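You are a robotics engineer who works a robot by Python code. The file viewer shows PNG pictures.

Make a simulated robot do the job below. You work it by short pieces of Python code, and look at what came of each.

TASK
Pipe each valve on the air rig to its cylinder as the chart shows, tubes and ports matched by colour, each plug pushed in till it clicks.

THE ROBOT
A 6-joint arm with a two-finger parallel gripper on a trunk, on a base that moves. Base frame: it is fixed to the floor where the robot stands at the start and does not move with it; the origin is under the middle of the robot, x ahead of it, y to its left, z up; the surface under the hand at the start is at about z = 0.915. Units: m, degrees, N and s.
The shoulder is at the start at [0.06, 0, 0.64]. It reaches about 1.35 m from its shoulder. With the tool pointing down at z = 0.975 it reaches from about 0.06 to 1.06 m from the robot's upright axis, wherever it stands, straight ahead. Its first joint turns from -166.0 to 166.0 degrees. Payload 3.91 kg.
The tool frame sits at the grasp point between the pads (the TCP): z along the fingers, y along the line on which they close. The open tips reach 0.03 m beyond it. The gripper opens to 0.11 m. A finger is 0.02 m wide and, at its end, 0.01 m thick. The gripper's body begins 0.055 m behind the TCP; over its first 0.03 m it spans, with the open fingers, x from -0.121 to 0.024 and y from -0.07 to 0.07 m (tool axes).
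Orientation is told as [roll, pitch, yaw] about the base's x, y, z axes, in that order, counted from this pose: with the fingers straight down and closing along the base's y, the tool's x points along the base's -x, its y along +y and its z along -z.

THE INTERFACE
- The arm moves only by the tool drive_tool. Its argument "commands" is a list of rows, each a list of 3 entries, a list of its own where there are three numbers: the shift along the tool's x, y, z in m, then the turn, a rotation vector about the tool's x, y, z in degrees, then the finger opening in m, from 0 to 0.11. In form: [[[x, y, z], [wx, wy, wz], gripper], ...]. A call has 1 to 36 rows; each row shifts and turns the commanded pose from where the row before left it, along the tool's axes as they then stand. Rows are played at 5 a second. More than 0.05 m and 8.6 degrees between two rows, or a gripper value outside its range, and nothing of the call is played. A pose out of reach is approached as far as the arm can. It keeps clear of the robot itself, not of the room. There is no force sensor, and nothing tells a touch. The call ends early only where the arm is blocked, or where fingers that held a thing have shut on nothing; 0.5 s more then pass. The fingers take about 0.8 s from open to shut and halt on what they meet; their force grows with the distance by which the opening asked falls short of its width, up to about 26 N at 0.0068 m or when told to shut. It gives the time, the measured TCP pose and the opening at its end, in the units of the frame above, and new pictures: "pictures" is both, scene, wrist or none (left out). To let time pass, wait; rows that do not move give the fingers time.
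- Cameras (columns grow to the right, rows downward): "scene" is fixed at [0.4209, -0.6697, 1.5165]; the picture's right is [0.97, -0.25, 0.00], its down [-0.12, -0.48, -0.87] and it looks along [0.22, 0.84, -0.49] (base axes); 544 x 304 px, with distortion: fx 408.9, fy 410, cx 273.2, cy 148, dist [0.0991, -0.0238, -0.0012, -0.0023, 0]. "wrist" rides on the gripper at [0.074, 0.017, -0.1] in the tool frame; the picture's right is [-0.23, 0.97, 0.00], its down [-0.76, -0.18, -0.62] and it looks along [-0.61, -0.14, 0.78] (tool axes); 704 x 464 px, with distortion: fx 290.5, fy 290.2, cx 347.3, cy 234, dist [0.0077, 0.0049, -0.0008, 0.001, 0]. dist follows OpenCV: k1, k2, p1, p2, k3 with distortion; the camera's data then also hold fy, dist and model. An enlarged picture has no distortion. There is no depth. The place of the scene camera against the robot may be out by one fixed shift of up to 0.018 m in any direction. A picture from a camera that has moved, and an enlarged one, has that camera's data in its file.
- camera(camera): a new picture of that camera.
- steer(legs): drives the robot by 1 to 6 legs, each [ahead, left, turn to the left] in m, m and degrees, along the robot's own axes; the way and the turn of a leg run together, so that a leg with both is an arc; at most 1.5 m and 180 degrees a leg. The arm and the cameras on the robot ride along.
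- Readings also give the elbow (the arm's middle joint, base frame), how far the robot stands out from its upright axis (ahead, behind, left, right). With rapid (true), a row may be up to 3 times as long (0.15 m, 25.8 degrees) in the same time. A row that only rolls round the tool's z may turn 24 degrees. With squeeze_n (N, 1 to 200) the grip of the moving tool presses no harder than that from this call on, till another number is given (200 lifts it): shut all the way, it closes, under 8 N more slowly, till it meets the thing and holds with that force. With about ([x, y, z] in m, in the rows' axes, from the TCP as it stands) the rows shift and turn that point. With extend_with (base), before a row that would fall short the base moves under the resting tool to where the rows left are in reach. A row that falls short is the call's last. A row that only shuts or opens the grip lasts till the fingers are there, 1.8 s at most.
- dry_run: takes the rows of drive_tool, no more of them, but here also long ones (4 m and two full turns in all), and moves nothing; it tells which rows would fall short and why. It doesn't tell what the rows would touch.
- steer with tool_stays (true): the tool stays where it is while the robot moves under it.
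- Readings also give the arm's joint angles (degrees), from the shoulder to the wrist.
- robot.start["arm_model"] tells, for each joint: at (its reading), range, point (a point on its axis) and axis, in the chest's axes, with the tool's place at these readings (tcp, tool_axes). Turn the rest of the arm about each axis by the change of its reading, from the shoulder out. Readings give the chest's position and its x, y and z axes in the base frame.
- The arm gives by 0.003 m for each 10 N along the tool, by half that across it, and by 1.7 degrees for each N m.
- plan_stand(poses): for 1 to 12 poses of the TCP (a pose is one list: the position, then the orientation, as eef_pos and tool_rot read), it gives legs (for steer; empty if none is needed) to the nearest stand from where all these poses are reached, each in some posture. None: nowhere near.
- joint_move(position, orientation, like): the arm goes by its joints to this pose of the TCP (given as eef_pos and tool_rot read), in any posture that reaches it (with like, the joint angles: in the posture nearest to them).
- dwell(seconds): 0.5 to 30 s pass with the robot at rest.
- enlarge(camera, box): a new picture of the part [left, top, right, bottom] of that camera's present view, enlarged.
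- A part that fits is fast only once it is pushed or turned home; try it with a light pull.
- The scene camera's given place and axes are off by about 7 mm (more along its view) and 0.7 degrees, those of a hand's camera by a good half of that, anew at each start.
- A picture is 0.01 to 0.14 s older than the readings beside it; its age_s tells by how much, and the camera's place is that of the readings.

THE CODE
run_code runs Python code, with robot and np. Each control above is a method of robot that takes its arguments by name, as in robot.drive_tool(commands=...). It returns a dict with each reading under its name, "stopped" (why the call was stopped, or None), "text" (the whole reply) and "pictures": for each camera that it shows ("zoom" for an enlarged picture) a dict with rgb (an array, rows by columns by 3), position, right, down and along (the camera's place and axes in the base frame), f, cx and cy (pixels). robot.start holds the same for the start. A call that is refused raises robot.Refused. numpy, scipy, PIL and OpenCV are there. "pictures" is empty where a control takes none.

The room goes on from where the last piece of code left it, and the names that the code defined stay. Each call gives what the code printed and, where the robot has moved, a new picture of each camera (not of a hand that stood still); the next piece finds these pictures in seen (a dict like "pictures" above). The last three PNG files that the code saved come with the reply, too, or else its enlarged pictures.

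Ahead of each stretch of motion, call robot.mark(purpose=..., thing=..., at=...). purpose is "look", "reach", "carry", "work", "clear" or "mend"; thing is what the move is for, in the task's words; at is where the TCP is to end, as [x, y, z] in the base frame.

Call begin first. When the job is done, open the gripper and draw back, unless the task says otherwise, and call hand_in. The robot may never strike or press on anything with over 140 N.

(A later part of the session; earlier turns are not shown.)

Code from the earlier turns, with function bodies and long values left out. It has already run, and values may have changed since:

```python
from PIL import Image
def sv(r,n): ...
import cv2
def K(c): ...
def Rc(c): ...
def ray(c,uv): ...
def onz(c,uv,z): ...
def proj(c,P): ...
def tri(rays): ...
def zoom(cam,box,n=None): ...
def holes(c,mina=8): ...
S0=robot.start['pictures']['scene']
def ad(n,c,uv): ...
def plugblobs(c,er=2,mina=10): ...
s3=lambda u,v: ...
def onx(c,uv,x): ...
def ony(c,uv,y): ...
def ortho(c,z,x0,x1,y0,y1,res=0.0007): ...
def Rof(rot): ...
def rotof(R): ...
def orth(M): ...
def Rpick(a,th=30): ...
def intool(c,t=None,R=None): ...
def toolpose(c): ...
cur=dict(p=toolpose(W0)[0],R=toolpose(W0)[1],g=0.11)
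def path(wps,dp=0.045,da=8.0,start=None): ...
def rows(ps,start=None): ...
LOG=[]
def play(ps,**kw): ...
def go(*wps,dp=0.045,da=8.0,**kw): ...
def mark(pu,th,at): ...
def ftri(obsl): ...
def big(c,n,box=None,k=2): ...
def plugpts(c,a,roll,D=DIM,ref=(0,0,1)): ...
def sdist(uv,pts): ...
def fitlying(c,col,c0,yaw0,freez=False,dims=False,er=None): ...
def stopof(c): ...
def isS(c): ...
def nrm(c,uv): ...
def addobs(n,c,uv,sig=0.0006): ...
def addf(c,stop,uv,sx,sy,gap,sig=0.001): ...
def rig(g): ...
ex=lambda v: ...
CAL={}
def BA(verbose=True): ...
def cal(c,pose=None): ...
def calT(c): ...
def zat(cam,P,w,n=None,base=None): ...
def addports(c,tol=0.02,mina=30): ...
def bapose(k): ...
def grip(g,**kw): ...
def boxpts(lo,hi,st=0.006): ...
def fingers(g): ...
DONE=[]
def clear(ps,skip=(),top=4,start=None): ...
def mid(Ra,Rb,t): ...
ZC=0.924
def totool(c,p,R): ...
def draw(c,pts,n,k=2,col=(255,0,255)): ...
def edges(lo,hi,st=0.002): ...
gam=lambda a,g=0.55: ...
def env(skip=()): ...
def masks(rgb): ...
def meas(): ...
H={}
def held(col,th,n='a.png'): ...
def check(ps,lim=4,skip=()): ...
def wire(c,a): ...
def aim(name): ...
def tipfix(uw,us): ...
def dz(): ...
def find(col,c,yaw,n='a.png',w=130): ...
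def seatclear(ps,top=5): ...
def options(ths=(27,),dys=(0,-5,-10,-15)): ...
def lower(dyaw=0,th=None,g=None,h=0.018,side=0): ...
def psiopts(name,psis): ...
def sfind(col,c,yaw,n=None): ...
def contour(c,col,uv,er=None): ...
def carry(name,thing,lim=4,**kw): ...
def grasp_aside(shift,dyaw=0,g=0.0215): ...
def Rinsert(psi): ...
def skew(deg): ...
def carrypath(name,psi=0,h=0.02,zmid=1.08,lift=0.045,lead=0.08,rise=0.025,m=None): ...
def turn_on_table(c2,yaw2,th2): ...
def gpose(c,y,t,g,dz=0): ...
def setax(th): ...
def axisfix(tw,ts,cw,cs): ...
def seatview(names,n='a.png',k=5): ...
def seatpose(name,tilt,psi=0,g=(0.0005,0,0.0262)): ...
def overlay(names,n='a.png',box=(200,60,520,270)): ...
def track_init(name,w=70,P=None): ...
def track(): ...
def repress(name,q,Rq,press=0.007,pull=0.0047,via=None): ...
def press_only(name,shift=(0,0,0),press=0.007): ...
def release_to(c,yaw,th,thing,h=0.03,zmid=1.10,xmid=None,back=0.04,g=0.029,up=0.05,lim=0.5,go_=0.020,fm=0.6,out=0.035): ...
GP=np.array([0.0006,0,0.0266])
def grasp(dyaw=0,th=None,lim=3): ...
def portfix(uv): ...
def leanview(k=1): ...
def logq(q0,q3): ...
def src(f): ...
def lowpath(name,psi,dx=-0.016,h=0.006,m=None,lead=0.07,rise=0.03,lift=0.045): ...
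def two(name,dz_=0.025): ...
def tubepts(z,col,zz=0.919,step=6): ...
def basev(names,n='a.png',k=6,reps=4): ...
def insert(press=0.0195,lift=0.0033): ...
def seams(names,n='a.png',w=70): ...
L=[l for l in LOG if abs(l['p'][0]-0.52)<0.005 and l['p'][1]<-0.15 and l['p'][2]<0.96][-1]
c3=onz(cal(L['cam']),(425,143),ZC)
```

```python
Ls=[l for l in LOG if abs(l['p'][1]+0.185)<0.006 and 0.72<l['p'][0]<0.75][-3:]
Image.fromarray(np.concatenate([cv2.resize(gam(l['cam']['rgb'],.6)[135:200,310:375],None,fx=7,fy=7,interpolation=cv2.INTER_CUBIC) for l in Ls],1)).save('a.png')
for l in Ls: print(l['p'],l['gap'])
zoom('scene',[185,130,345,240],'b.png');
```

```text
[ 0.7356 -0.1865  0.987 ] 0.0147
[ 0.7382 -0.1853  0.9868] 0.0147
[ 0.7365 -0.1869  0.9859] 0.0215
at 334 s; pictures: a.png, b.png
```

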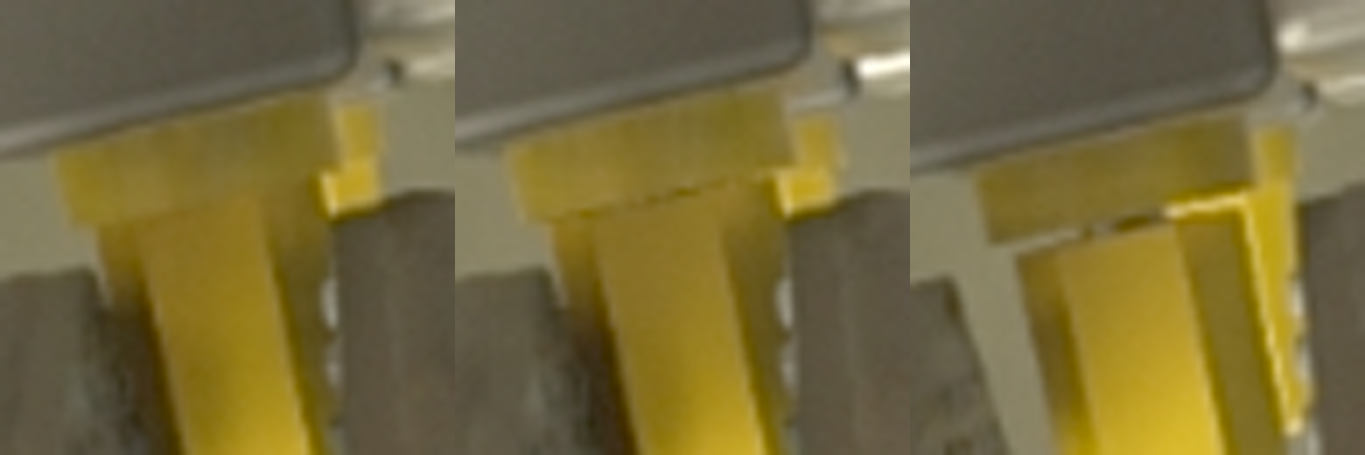

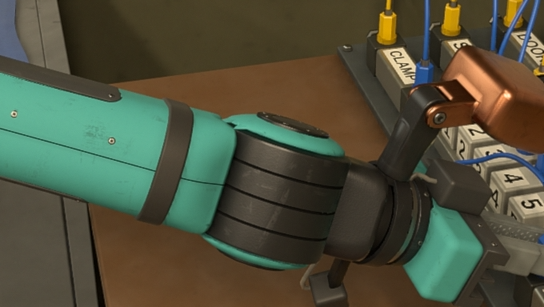

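```python
def finish(go_=0.021,press=0.018):
    b=H['base'];R=cur['R'];name=H['name'];pn=H['neutral']-[0,0,0.0008]
    mark('work','press the plug in port '+name+' home',pn);play([(b-[0,0,press],R,0)]);print(track())
    mark('clear','plug in port '+name,pn);play([(pn,R,0),(pn,R,go_)]);print(track());H['neutral']=pn
    if name not in DONE: DONE.append(name)
finish(0.022);i1=zoom('wrist',[280,120,410,205])['rgb']
q,Rq=seatpose('EJECT_Y',62,2);off=cur['p']-meas()[0];print(off);off=np.array([0.0032,0.0026,0.003])
R=cur['R'];w1=cur['p']-R[:,2]*0.03;e=q+[0,0,0.0015]+off;w2=e-Rq[:,2]*0.03
ps=path([(w1,R,0.022),((w1+w2)/2+[-0.012,0,0.005],mid(R,Rq,.5),0.025),(w2,Rq,0.025)],dp=0.035)+[(e-Rq[:,2]*0.015,Rq,0.025),(e,Rq,0.025)]
print(clear(ps,top=5));print(np.round(np.array([p[0] for p in ps]),4))
Image.fromarray(gam(i1,.6)).save('a.png')
```

```text
t 335.0 stop None gap 0.0145 | cam-cmd mm [-2.4 -4.2  4.1] eef-cmd [-3.7 -3.5  3.2] rot [ 0.13 -0.58 -0.91] q [10.9, -6.9, 0.0, 118.5, 71.1, 13.3, -76.6]
(array([-0.02,  0.  ,  0.08]), 1.0)
t 335.8 stop None gap 0.0213 | cam-cmd mm [-2.5 -4.1 -3.2] eef-cmd [-2.3 -3.1 -2.5] rot [ 0.17 -0.07 -0.46] q [11.1, -6.8, 0.0, 118.4, 70.1, 14.0, -75.8]
(array([-0.05,  0.  ,  0.04]), 0.99)
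[0.0024 0.0036 0.0028]
[(('fing', 'plugEJECT_Y'), 1.8, 5), (('fing', 'plugEJECT_B'), 1.9, 0), (('fing', 'neckEJECT_Y'), 6.9, 5), (('fing', 'neckEJECT_B'), 7.0, 0), (('fing', 'portEJECT_Y'), 7.4, 5)]
[[ 0.7119 -0.0864  1.0026]
 [ 0.7039 -0.1186  1.0091]
 [ 0.7046 -0.1524  1.0099]
 [ 0.7154 -0.1846  1.0093]
 [ 0.7286 -0.1841  1.0022]
 [ 0.7419 -0.1837  0.9952]]
at 336 s; pictures: scene, wrist, a.png
```

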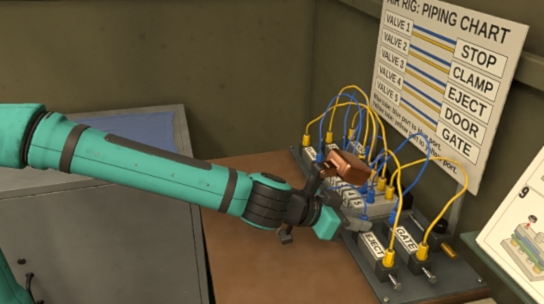

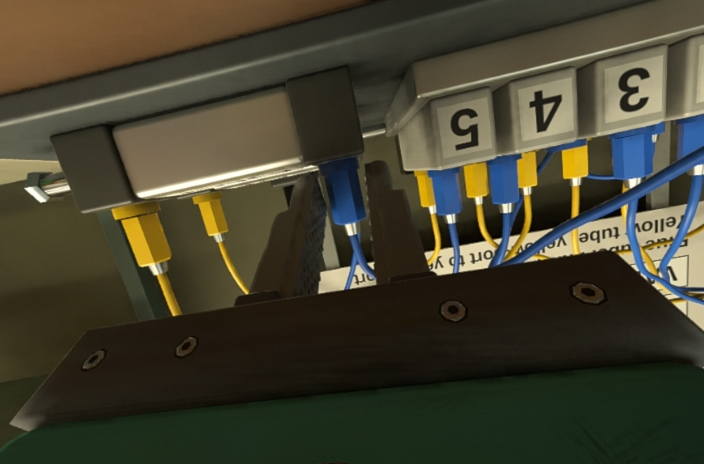

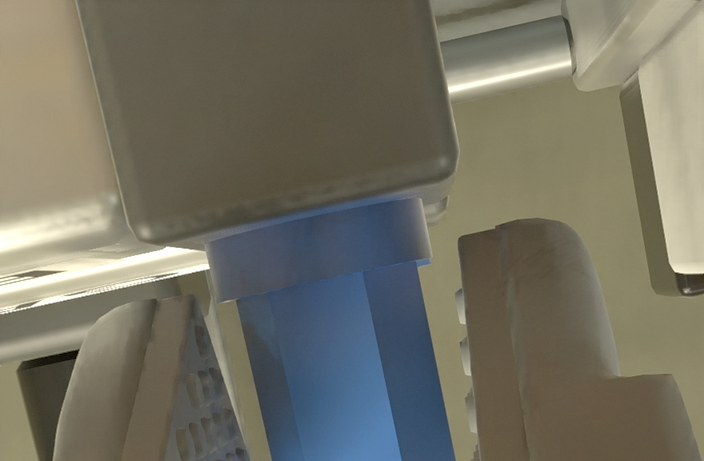

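```python
mark('mend','plug in the yellow port of EJECT, 0.7 mm proud',e);play(ps)
p,R=meas();t=R.T@(CAL['P']['EJECT_Y']+[0,0,0.012]-p);print(t*1e3);assert abs(t[1])<0.003
press_only('EJECT_Y');seams(['EJECT_Y','EJECT_B','GATE_B'],'a.png',w=90);zoom('scene',[185,130,345,240],'b.png');
```

```text
t 337.7 stop None gap 0.0249 | cam-cmd mm [-3.7 -2.3 -2.5] eef-cmd [-3.5 -1.9 -4.8] rot [ 0.39  0.03 -0.64] q [21.1, -4.4, 0.0, 114.6, 65.5, 21.9, -74.4]
[ 1.2264 -0.3053 27.0262]
t 338.7 stop None gap 0.0148 | cam-cmd mm [-3.2 -3.  -3.7] eef-cmd [-3.3 -2.4 -4.5] rot [ 0.35  0.16 -0.65] q [21.1, -4.4, 0.0, 114.6, 65.1, 21.9, -74.0]
t 339.5 stop None gap 0.0148 | cam-cmd mm [-3.5 -2.8  2.7] eef-cmd [-2.9 -3.   3.1] rot [ 0.12 -0.8  -0.87] q [21.0, -4.5, 0.0, 115.1, 68.2, 21.3, -77.1]
  pressed (array([-0.43, -0.  , -0.86]), 0.98)
t 340.3 stop None gap 0.0197 | cam-cmd mm [-3.1 -0.4 -2. ] eef-cmd [-3.3 -1.8 -3.1] rot [ 0.39  0.15 -0.77] q [20.9, -4.5, 0.0, 114.7, 64.7, 21.7, -73.4]
  released (array([-0.41,  0.  , -0.97]), 0.97)
EJECT_Y px/mm 17.0
EJECT_B px/mm 18.9
GATE_B px/mm 12.2
at 340 s; pictures: scene, wrist, a.png, b.png
```

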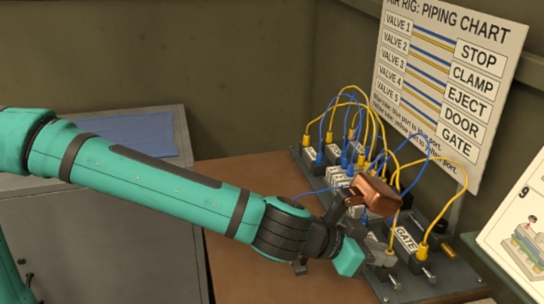

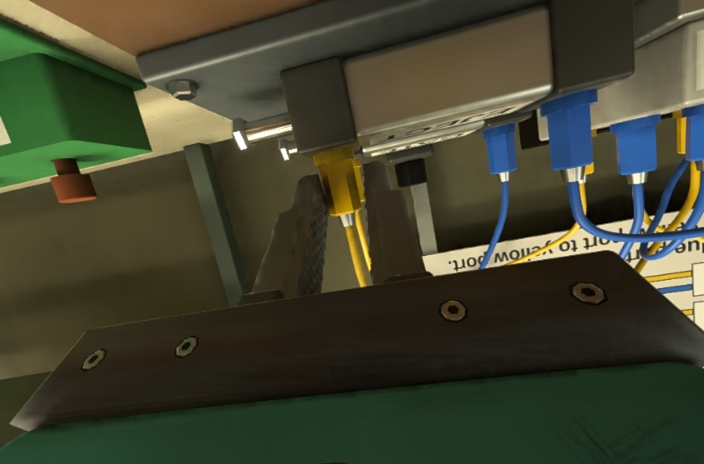

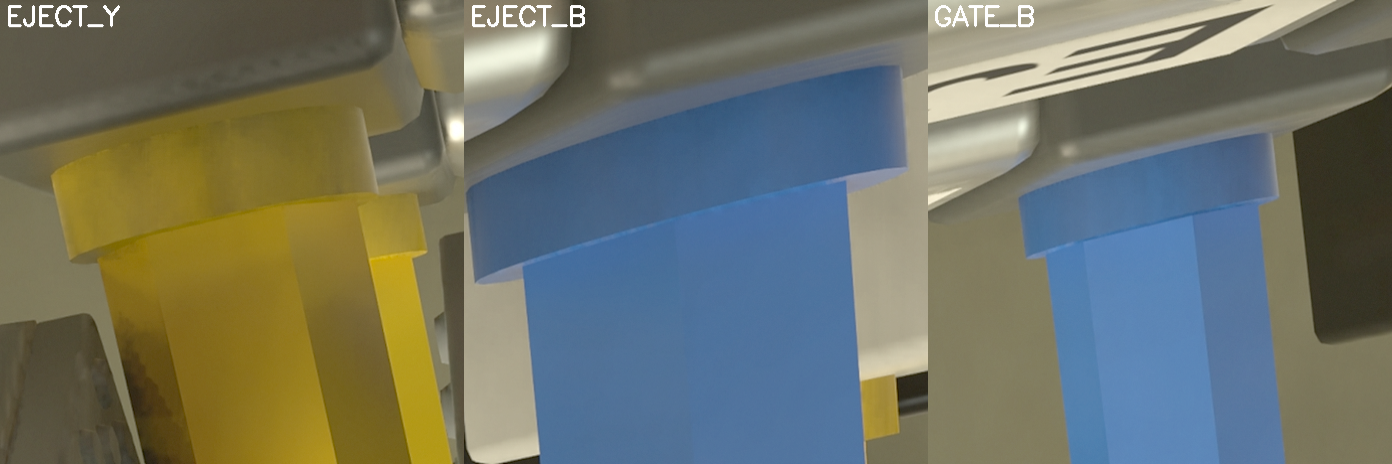

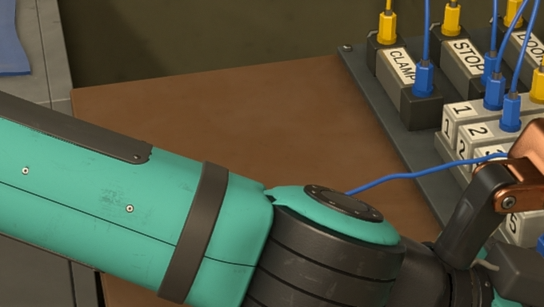

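```python
for z in(0.92,0.95,0.98): print(onz(cal(S0),(287,200),z))
cg=np.array([0.555,0.115,ZC])
release_to(cg,145,26,'other plug of the blue tube of EJECT',h=0.085,zmid=1.11,back=0.04,up=0.065,out=0.035,go_=0.020,fm=0.55,lim=-1)
zoom('scene',[205,110,425,270],'b.png');
```

```text
[0.6538 0.0932 0.92  ]
[0.642  0.0548 0.95  ]
[0.6301 0.0164 0.98  ]
15 [(('fing', 'portEJECT_Y'), 10.2, 0), (('fing', 'EJECT'), 15.2, 0), (('cam', 'table'), 44.8, 0), (('fing', 'plate'), 50.9, 0)] every row is in reach
t 344.6 stop None gap 0.0285 | cam-cmd mm [ 2.2 -0.6 -1.8] eef-cmd [ 0.6 -0.2 -2.7] rot [ 0.5   0.01 -0.62] q [-5.3, -1.6, 0.0, 98.2, 17.4, 102.9, 41.9]
at 345 s; pictures: scene, wrist, b.png
```

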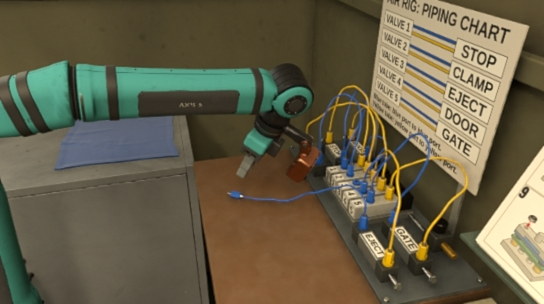

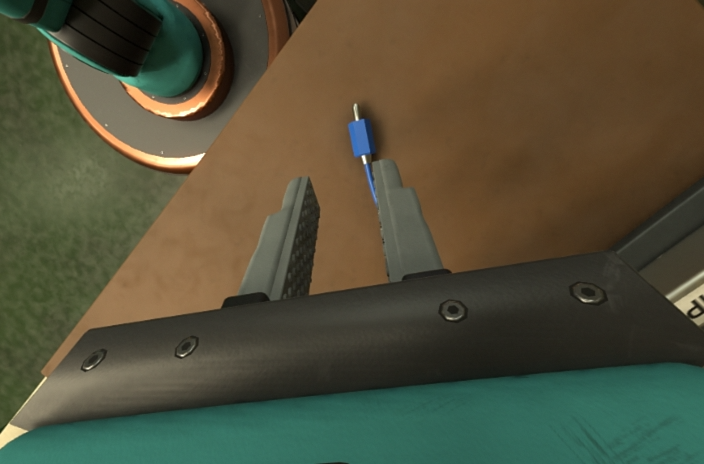

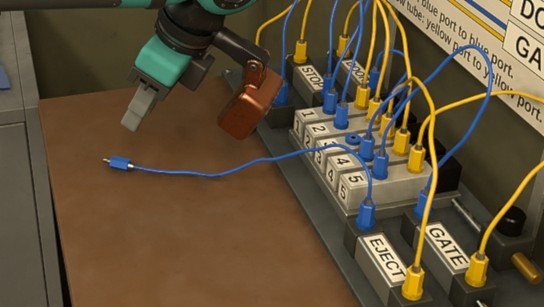

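```python
c4=onz(cal(LOG[-1]['cam']),(362,137),ZC);c4,y4=sfind('B',c4,143);find('B',c4,y4,w=100);options((26,),(0,))
assert H['res']<1.5 and np.linalg.norm(H['c']-c4)<0.004
Rg=Rpick([np.cos(H['yaw']),np.sin(H['yaw'])],26);end=H['c']-Rg@GP
mark('reach',H['thing'],end);go((end+[-0.001,0,0.026],Rg,0.029),dp=0.035)
find('B',H['c'],np.degrees(H['yaw']));H['c'][2]=np.clip((ZC+H['zfree'])/2,0.9235,0.924);grasp()
psiopts('V3_B',(-5,0,5))
```

```text
scene [0.5375 0.14   0.924 ] 145.3 0.56
plug [0.5381 0.141  0.924 ] yaw 144.8 res 0.77 free z [0.5378 0.1411 0.9216] 0.36
26 0 [(('fing', 'table'), 0.8, 0), (('box', 'table'), 15.9, 0), (('box', 'plate'), 59.3, 0), (('body', 'table'), 66.2, 0)]
t 345.6 stop None gap 0.0285 | cam-cmd mm [ 1.8 -0.6 -1.4] eef-cmd [ 1.6 -0.1 -1.6] rot [ 0.4   0.15 -0.42] q [-8.2, -2.5, 0.0, 105.4, 18.0, 96.2, 42.6]
plug [0.5385 0.1405 0.924 ] yaw 144.9 res 0.48 free z [0.5385 0.1405 0.9234] 0.34
[(('fing', 'table'), 0.5, 0), (('box', 'table'), 15.7, 0), (('box', 'plate'), 58.8, 0), (('body', 'table'), 65.9, 0)]
t 346.7 stop None gap 0.0285 | cam-cmd mm [ 0.1  0.7 -2.1] eef-cmd [ 1.5  1.  -1.8] rot [ 0.37  0.1  -0.47] q [-8.2, -2.2, 0.0, 107.6, 18.0, 93.7, 41.9]
plug [0.5382 0.1409 0.924 ] yaw 144.9 res 1.52 free z [0.5381 0.1407 0.9222] 0.4
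before closing [-0.0001 -0.0006  0.0256] 0.03942251662667218
t 347.3 stop None gap 0.0146 | cam-cmd mm [-0.1  0.5 -2.3] eef-cmd [ 1.3  0.7 -2.1] rot [ 0.35  0.15 -0.47] q [-8.2, -2.2, 0.0, 107.6, 18.0, 93.7, 41.9]
in hand [-0.3  0.1 25.2] yaw err 1.0 res 4.99
-5 [(('fing', 'portV2_B'), 4.2, 0), (('fing', 'portV4_B'), 4.5, 0), (('fing', 'plugV2_B'), 4.7, 0), (('fing', 'plugV4_B'), 4.7, 0)]
0 [(('fing', 'portV4_B'), 4.3, 0), (('fing', 'portV2_B'), 4.5, 0), (('fing', 'plugV4_B'), 5.3, 0), (('fing', 'plugV2_B'), 5.5, 0)]
5 [(('fing', 'portV4_B'), 3.9, 0), (('fing', 'plugV4_B'), 4.5, 0), (('fing', 'portV2_B'), 4.7, 0), (('fing', 'plugV2_B'), 5.0, 0)]
at 347 s; pictures: scene, wrist, a.png, c.png
```

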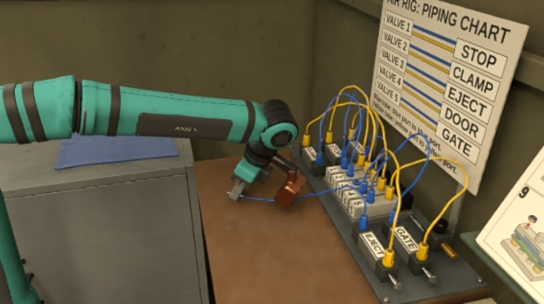

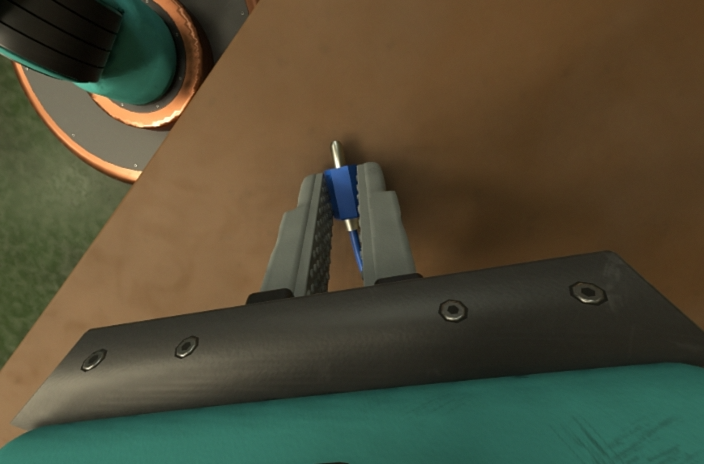

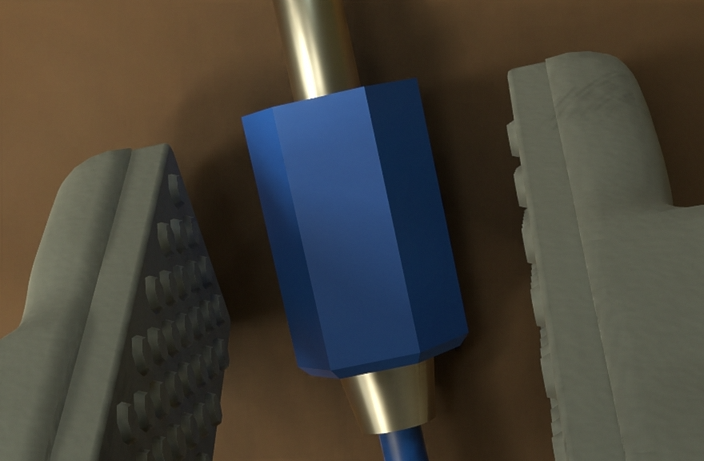

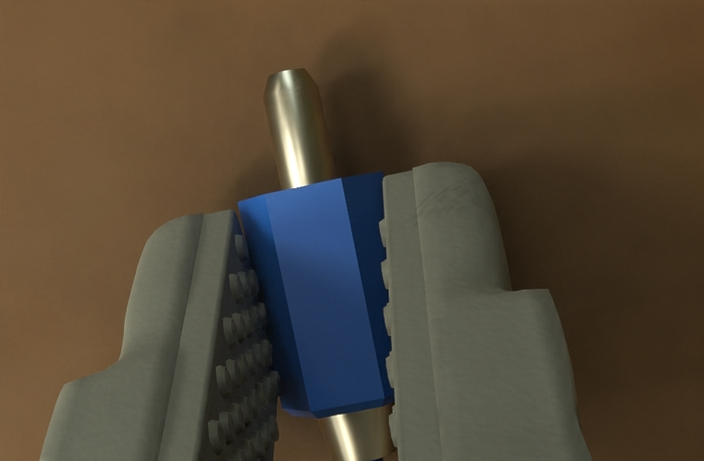

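```python
carry('V3_B','other plug of the blue tube of EJECT, to the blue port of valve 3',psi=0,m=[0.625,0.095,1.10],lead=0.06,rise=0.04)
```

```text
16 [(('fing', 'plugV4_B'), 12.1, 15), (('fing', 'plugV2_B'), 12.2, 15), (('fing', 'neckV4_B'), 14.3, 15), (('fing', 'neckV2_B'), 14.5, 15)] every row is in reach
seated [(('fing', 'portV3_B'), 2.5, 0), (('fing', 'portV4_B'), 4.3, 0), (('fing', 'portV2_B'), 4.6, 0), (('fing', 'plugV4_B'), 5.3, 0), (('fing', 'valves'), 5.3, 0)]
t 351.2 stop None gap 0.0146 | cam-cmd mm [-0.1 -1.8 -2.3] eef-cmd [ 0.6 -2.8 -2.3] rot [ 0.46  0.11 -0.36] q [-4.5, -4.6, 0.0, 111.0, -24.2, 10.3, 26.4]
ports [] fix mm [0. 0. 0.] res 0.0 TIP-PORT [ 0.2 -2.2 17.6] axis [-0.002  0.008 -1.   ]
at 351 s; pictures: scene, wrist, a.png, b.png, c.png
```

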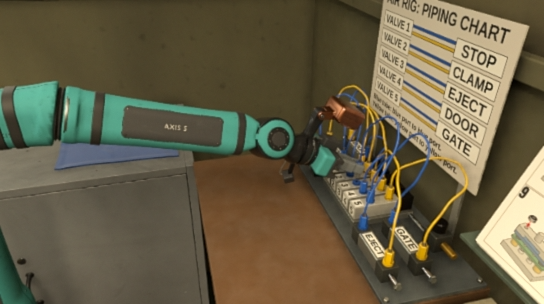

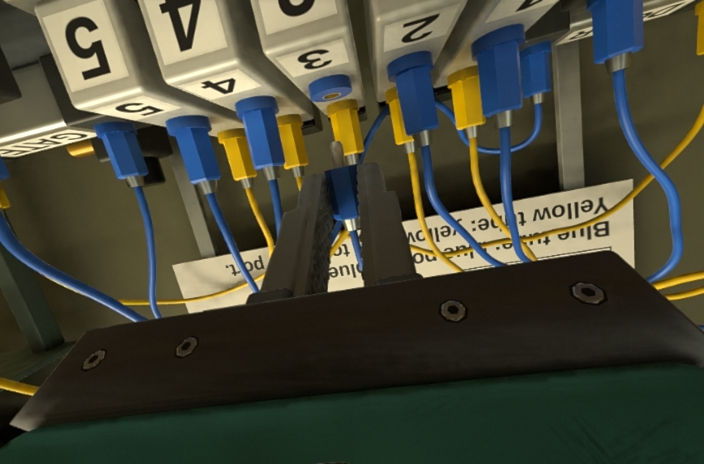

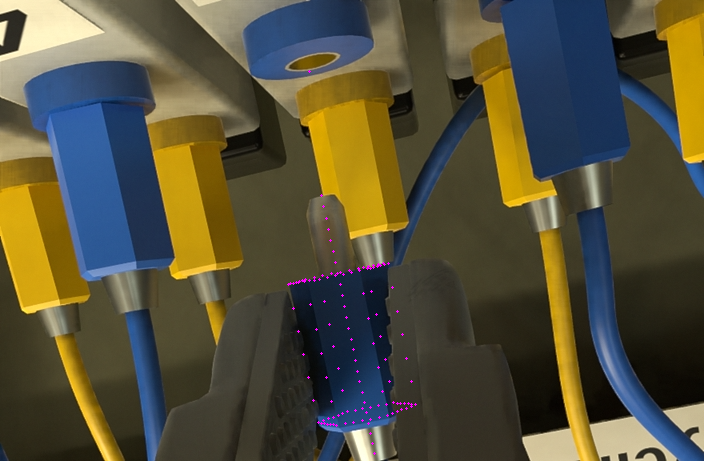

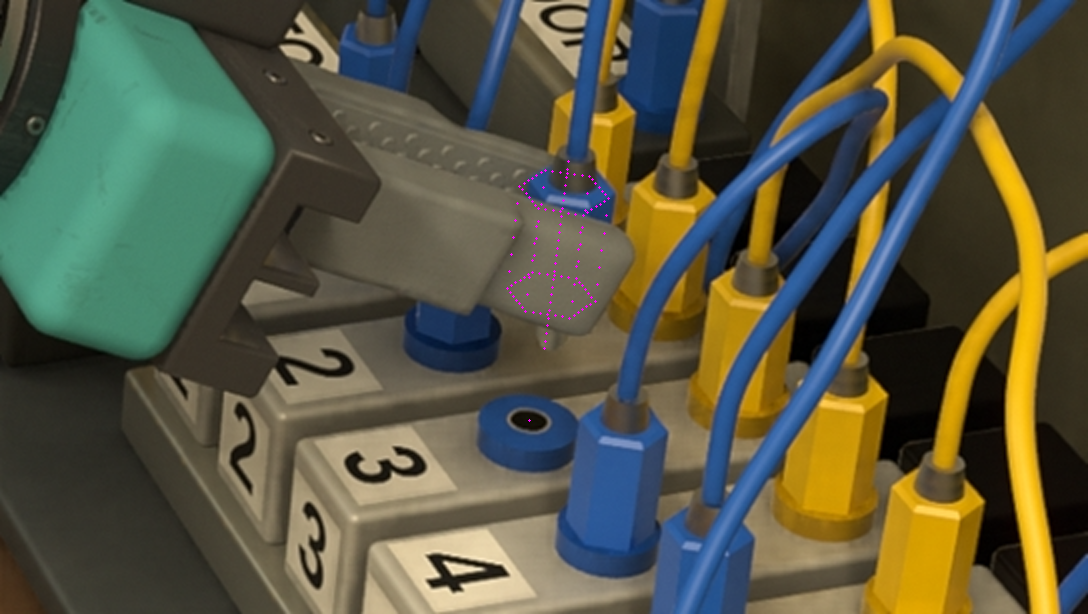

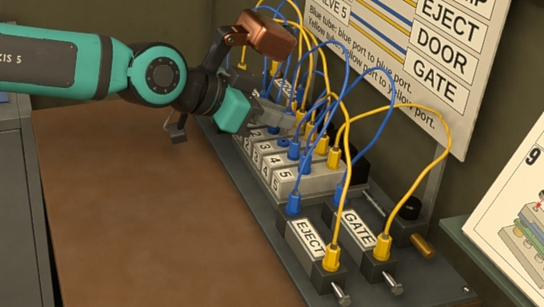

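```python
portfix((312,61.5));tipfix((323,196),(548,346));insert()
seams(['V3_B','V2_B','V4_B','V2_Y','V1_B','V1_Y'],'c.png',w=90)
```

```text
camera shift [ 0.2184 -0.725   1.1582]
tip-port [ 0.6 -2.8 18.8] [0.0003, 0.0003]
t 352.5 stop None gap 0.0146 | cam-cmd mm [ 0.1 -2.8 -0.9] eef-cmd [-1.5 -2.9 -0.7] rot [ 0.29 -0.04 -0.47] q [-4.8, -4.1, 0.0, 113.1, -33.9, 8.2, 36.4]
t 353.7 stop None gap 0.0146 | cam-cmd mm [-0.  -2.7  4.4] eef-cmd [-1.3 -1.4  3.9] rot [ 0.44 -0.78 -0.23] q [-4.8, -3.9, 0.0, 114.2, -42.3, 6.5, 44.6]
t 354.6 stop None gap 0.0146 | cam-cmd mm [-0.7 -2.3 -4.4] eef-cmd [-0.6 -3.3 -4.4] rot [ 0.39  0.39 -0.52] q [-4.9, -3.9, 0.0, 113.6, -35.5, 8.1, 37.9]
give mm: entry 1.6 press 6.5 pull -2.1; depth pressed 13.0 pulled 11.8 plug moved (array([ 0.69, -0.  ,  0.03]), 0.98)
V3_B px/mm 16.9
V2_B px/mm 17.3
V4_B px/mm 16.3
V2_Y px/mm 13.1
V1_B px/mm 18.4
V1_Y px/mm 13.7
at 355 s; pictures: scene, wrist, a.png, b.png, c.png
```

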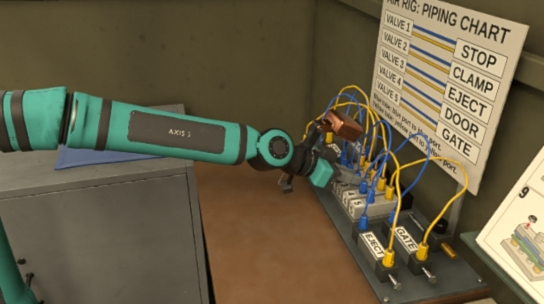

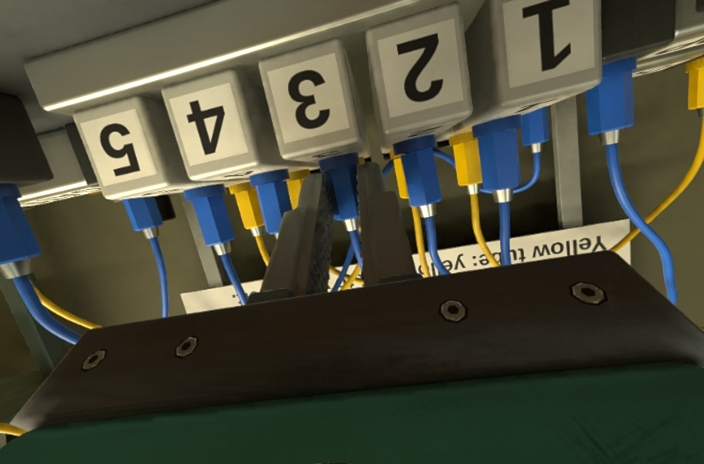

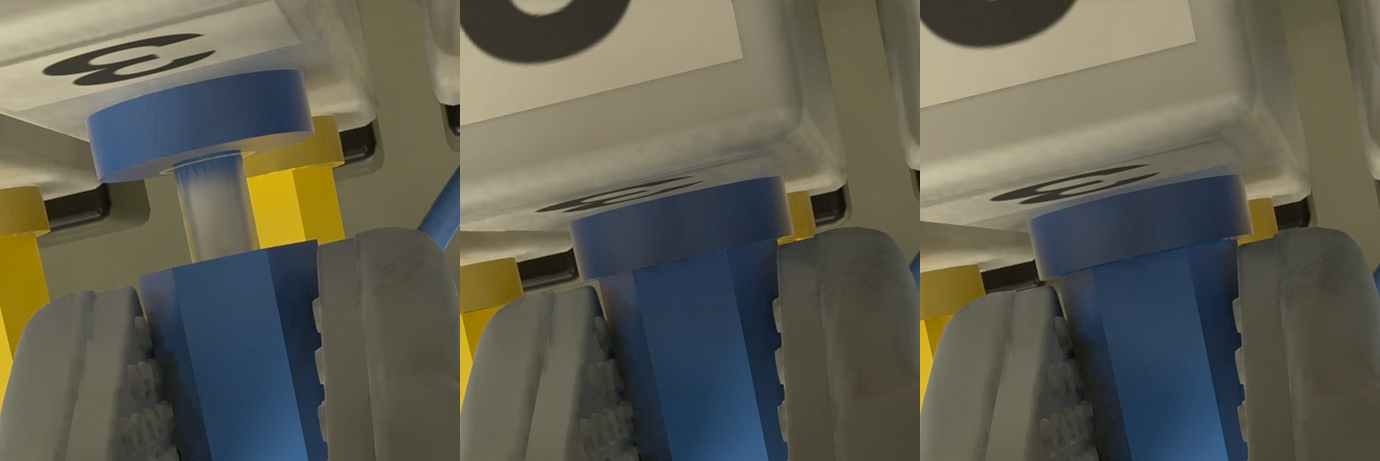

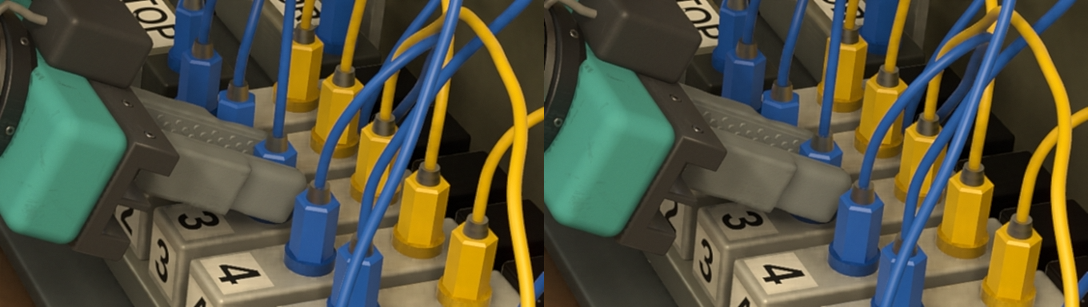

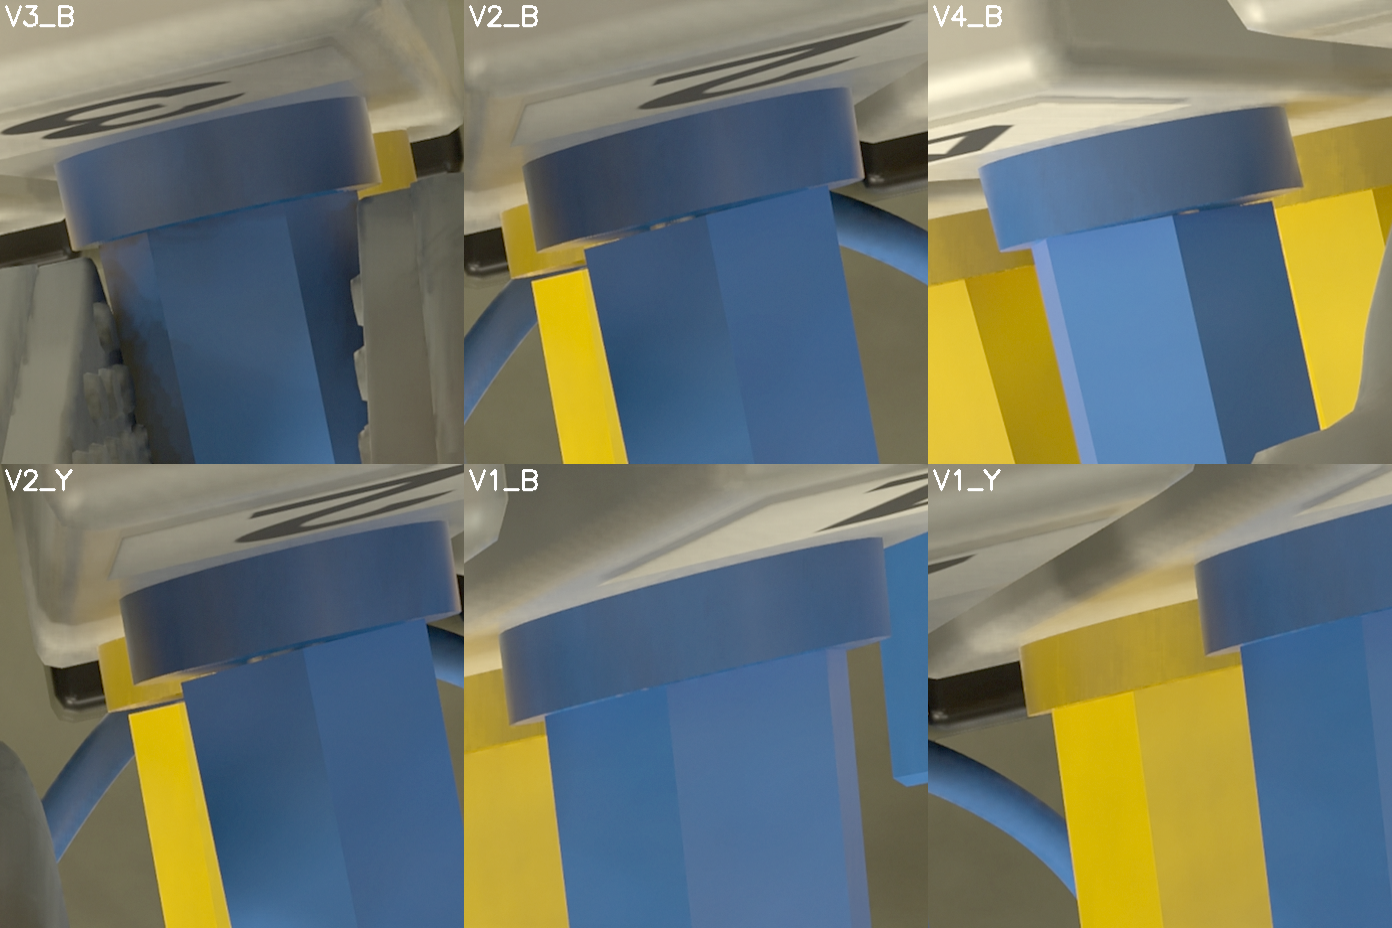

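```python
for i,l in enumerate(LOG):
    p,R=l['p'],l['R'];g=p+R@GP
    n=min(CAL['P'],key=lambda n:np.linalg.norm(CAL['P'][n][:2]-g[:2]));d=g-CAL['P'][n]
    if np.linalg.norm(d[:2])<0.008 and d[2]<0.04:
        gc=l['cmd']['p']+l['cmd']['R']@GP-CAL['P'][n]
        print(i,n,'z %.1f cmd %.1f give %.1f gap %.1f'%(d[2]*1e3,gc[2]*1e3,(d[2]-gc[2])*1e3,l['gap']*1e3))
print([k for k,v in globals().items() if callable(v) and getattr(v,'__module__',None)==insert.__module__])
```

```text
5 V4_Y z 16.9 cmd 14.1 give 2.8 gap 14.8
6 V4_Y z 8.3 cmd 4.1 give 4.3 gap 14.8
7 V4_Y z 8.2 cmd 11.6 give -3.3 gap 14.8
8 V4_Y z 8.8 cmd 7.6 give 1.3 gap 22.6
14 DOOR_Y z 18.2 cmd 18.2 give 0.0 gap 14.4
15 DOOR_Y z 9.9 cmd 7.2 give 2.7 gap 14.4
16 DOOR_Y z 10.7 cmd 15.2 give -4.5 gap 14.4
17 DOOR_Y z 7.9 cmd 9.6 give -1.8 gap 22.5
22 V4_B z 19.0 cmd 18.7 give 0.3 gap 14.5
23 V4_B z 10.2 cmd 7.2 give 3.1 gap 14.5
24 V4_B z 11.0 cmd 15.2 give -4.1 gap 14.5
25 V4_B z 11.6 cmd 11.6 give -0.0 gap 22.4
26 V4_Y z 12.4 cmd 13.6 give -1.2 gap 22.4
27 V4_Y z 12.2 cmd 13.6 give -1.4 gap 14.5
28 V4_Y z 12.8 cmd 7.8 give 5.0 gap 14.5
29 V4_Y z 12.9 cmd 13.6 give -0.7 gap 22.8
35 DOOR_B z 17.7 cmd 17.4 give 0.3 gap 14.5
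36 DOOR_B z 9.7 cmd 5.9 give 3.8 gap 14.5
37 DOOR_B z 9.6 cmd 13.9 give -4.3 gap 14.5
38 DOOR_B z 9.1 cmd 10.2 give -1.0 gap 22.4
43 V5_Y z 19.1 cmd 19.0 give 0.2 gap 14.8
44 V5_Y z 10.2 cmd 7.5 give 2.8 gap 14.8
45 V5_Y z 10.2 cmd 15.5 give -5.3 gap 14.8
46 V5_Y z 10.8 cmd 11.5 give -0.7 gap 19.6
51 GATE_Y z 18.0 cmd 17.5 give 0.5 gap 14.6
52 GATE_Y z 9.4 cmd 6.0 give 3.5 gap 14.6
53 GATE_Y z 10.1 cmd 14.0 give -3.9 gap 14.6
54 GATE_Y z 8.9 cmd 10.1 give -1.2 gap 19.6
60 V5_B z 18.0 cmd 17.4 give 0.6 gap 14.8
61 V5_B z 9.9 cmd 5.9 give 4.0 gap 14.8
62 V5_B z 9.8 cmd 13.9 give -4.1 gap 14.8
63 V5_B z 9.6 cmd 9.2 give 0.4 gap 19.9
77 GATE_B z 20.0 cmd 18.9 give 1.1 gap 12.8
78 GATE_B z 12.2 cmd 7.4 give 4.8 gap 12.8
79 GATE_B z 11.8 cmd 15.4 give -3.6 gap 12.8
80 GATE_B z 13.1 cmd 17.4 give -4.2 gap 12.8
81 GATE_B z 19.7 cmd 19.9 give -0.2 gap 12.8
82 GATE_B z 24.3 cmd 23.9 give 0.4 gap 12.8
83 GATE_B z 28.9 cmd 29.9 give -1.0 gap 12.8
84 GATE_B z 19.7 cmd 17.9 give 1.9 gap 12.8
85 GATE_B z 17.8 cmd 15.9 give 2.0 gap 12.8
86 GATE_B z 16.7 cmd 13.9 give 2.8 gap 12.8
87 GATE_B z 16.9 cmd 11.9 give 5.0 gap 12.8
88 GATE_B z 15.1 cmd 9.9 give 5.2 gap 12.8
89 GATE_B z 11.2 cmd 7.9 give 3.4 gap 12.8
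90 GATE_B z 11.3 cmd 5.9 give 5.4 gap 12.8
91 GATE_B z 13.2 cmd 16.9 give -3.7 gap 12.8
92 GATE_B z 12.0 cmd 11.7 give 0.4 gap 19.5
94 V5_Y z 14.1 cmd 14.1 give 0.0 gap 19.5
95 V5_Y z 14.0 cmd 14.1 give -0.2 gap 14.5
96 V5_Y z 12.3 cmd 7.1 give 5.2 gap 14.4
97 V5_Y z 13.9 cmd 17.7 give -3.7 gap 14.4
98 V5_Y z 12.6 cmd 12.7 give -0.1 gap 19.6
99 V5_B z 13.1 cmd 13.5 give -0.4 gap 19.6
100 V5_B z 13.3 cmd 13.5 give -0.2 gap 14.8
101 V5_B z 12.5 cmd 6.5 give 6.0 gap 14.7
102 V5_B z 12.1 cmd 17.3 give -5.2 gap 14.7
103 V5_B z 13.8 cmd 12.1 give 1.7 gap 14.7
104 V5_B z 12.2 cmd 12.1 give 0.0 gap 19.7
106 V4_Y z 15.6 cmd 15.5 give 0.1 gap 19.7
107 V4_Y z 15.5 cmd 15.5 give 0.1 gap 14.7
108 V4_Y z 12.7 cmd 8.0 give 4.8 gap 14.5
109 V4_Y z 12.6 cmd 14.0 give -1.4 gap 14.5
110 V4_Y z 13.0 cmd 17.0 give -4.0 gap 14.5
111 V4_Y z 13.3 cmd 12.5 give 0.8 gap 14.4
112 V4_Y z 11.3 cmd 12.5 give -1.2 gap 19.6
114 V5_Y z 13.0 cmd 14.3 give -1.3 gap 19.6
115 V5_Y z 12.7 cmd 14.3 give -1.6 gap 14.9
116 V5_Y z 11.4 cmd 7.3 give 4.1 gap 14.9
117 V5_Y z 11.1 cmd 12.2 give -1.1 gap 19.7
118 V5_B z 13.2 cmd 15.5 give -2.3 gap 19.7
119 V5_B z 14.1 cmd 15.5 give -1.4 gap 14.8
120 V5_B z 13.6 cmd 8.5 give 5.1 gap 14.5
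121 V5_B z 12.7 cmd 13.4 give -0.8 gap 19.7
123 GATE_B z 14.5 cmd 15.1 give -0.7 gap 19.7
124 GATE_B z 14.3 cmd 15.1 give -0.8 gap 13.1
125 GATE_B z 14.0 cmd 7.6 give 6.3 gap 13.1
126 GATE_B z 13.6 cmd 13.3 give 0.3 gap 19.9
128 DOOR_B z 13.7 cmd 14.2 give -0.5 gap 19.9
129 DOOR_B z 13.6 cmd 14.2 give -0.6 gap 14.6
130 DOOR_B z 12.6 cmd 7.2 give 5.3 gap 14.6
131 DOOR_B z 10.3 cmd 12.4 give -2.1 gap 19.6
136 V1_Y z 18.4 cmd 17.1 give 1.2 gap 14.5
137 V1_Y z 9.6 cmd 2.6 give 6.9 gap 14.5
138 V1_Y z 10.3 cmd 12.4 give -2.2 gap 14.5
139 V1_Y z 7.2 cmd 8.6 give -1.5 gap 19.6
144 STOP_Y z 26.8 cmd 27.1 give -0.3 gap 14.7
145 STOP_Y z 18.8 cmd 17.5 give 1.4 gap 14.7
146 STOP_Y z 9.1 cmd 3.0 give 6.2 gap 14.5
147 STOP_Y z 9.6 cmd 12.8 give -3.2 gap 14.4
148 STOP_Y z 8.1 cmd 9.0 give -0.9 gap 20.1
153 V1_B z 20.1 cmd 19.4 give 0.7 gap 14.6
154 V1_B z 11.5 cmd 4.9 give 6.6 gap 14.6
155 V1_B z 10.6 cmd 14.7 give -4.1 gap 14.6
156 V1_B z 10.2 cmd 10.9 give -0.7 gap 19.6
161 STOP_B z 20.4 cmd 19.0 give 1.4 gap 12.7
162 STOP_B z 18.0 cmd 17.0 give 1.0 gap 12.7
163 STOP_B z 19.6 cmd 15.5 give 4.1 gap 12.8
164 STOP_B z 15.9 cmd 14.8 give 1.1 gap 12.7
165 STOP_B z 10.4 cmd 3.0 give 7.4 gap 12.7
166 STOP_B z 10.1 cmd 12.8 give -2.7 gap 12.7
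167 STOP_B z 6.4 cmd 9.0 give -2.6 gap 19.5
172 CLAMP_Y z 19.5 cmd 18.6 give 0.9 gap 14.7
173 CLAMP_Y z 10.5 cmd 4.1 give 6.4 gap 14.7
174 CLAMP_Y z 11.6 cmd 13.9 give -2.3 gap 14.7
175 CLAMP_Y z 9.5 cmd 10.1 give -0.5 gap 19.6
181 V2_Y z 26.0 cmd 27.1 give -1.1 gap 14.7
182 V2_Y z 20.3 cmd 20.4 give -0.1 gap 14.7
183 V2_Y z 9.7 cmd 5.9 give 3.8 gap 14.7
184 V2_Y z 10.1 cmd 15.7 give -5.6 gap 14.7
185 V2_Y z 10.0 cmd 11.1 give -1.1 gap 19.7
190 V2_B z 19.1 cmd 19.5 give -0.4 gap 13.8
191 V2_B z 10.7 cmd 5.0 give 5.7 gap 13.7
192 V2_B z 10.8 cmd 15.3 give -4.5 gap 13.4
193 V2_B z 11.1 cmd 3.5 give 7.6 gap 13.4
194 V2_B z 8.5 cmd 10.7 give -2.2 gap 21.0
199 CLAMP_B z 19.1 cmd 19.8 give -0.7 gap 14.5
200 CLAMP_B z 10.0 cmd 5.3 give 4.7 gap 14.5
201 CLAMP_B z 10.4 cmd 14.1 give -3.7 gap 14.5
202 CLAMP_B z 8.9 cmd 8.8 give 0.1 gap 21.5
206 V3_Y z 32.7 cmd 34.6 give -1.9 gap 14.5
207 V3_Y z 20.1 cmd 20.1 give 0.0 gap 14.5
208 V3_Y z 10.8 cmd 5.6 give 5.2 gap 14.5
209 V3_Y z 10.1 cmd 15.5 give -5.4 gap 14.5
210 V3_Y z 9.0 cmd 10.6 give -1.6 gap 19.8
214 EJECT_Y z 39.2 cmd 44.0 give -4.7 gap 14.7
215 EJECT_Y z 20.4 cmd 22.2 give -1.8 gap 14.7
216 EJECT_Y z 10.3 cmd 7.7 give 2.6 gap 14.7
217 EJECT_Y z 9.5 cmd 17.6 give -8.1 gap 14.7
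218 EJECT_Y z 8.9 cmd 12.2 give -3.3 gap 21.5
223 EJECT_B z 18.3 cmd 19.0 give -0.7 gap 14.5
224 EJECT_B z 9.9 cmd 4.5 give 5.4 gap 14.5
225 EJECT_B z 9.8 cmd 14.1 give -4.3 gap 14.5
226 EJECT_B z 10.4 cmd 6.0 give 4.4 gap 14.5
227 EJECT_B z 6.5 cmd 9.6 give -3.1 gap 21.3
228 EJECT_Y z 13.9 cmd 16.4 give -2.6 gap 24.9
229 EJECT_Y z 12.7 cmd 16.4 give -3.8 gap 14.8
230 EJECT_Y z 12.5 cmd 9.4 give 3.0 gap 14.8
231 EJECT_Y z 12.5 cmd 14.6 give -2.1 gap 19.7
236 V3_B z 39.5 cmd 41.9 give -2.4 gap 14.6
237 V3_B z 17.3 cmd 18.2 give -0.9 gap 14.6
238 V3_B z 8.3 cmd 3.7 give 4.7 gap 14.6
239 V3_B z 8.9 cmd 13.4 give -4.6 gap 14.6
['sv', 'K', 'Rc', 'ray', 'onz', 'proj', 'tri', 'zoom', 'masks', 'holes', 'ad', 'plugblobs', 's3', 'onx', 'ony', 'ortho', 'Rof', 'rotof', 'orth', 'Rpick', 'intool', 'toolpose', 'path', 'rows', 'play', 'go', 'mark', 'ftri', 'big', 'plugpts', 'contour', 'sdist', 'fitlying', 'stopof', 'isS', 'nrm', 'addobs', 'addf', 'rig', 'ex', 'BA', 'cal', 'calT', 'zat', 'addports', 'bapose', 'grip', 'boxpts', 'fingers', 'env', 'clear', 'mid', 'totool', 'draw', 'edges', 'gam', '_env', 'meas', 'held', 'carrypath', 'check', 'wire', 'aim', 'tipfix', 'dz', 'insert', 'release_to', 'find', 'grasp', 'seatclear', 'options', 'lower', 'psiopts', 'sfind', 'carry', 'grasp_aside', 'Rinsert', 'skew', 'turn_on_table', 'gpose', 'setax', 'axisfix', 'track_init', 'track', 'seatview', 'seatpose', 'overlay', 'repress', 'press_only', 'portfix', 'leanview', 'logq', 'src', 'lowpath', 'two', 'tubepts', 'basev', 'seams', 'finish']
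at 355 s; pictures: none, as the robot has not moved
```

```python
finish(0.020)
seams(['V3_B','V2_B','V4_B','V3_Y','V4_Y','V5_Y'],'c.png',w=90)
z=zat('wrist',CAL['P']['V2_Y']+[0,-0.006,0],50);c=cal(z);Image.fromarray(cv2.resize(gam(z['rgb'],.6),None,fx=2,fy=2,interpolation=cv2.INTER_CUBIC)).save('a.png')
print('px/mm',2*np.linalg.norm(proj(c,CAL['P']['V2_Y'])-proj(c,CAL['P']['V2_Y']+[0,0,0.001])),c['position'])
```

```text
t 355.2 stop None gap 0.0146 | cam-cmd mm [-1.1 -2.7  3.9] eef-cmd [-1.1 -3.4  3.4] rot [ 0.39 -0.56 -0.28] q [-4.8, -3.9, 0.0, 114.0, -40.7, 6.9, 43.1]
(array([ 0.18, -0.  ,  0.  ]), 0.98)
t 356.2 stop None gap 0.0196 | cam-cmd mm [-1.  -1.6 -2.2] eef-cmd [ 0.3 -2.6 -2.6] rot [ 0.55 -0.01 -0.83] q [-5.0, -3.8, 0.0, 113.9, -41.1, 7.7, 43.9]
(array([ 0.18, -0.  , -0.02]), 0.98)
V3_B px/mm 16.8
V2_B px/mm 17.3
V4_B px/mm 16.2
V3_Y px/mm 12.6
V4_Y px/mm 12.5
V5_Y px/mm 12.1
px/mm 47.396297583962166 [0.6665 0.0642 0.9804]
at 356 s; pictures: scene, wrist, c.png, a.png
```

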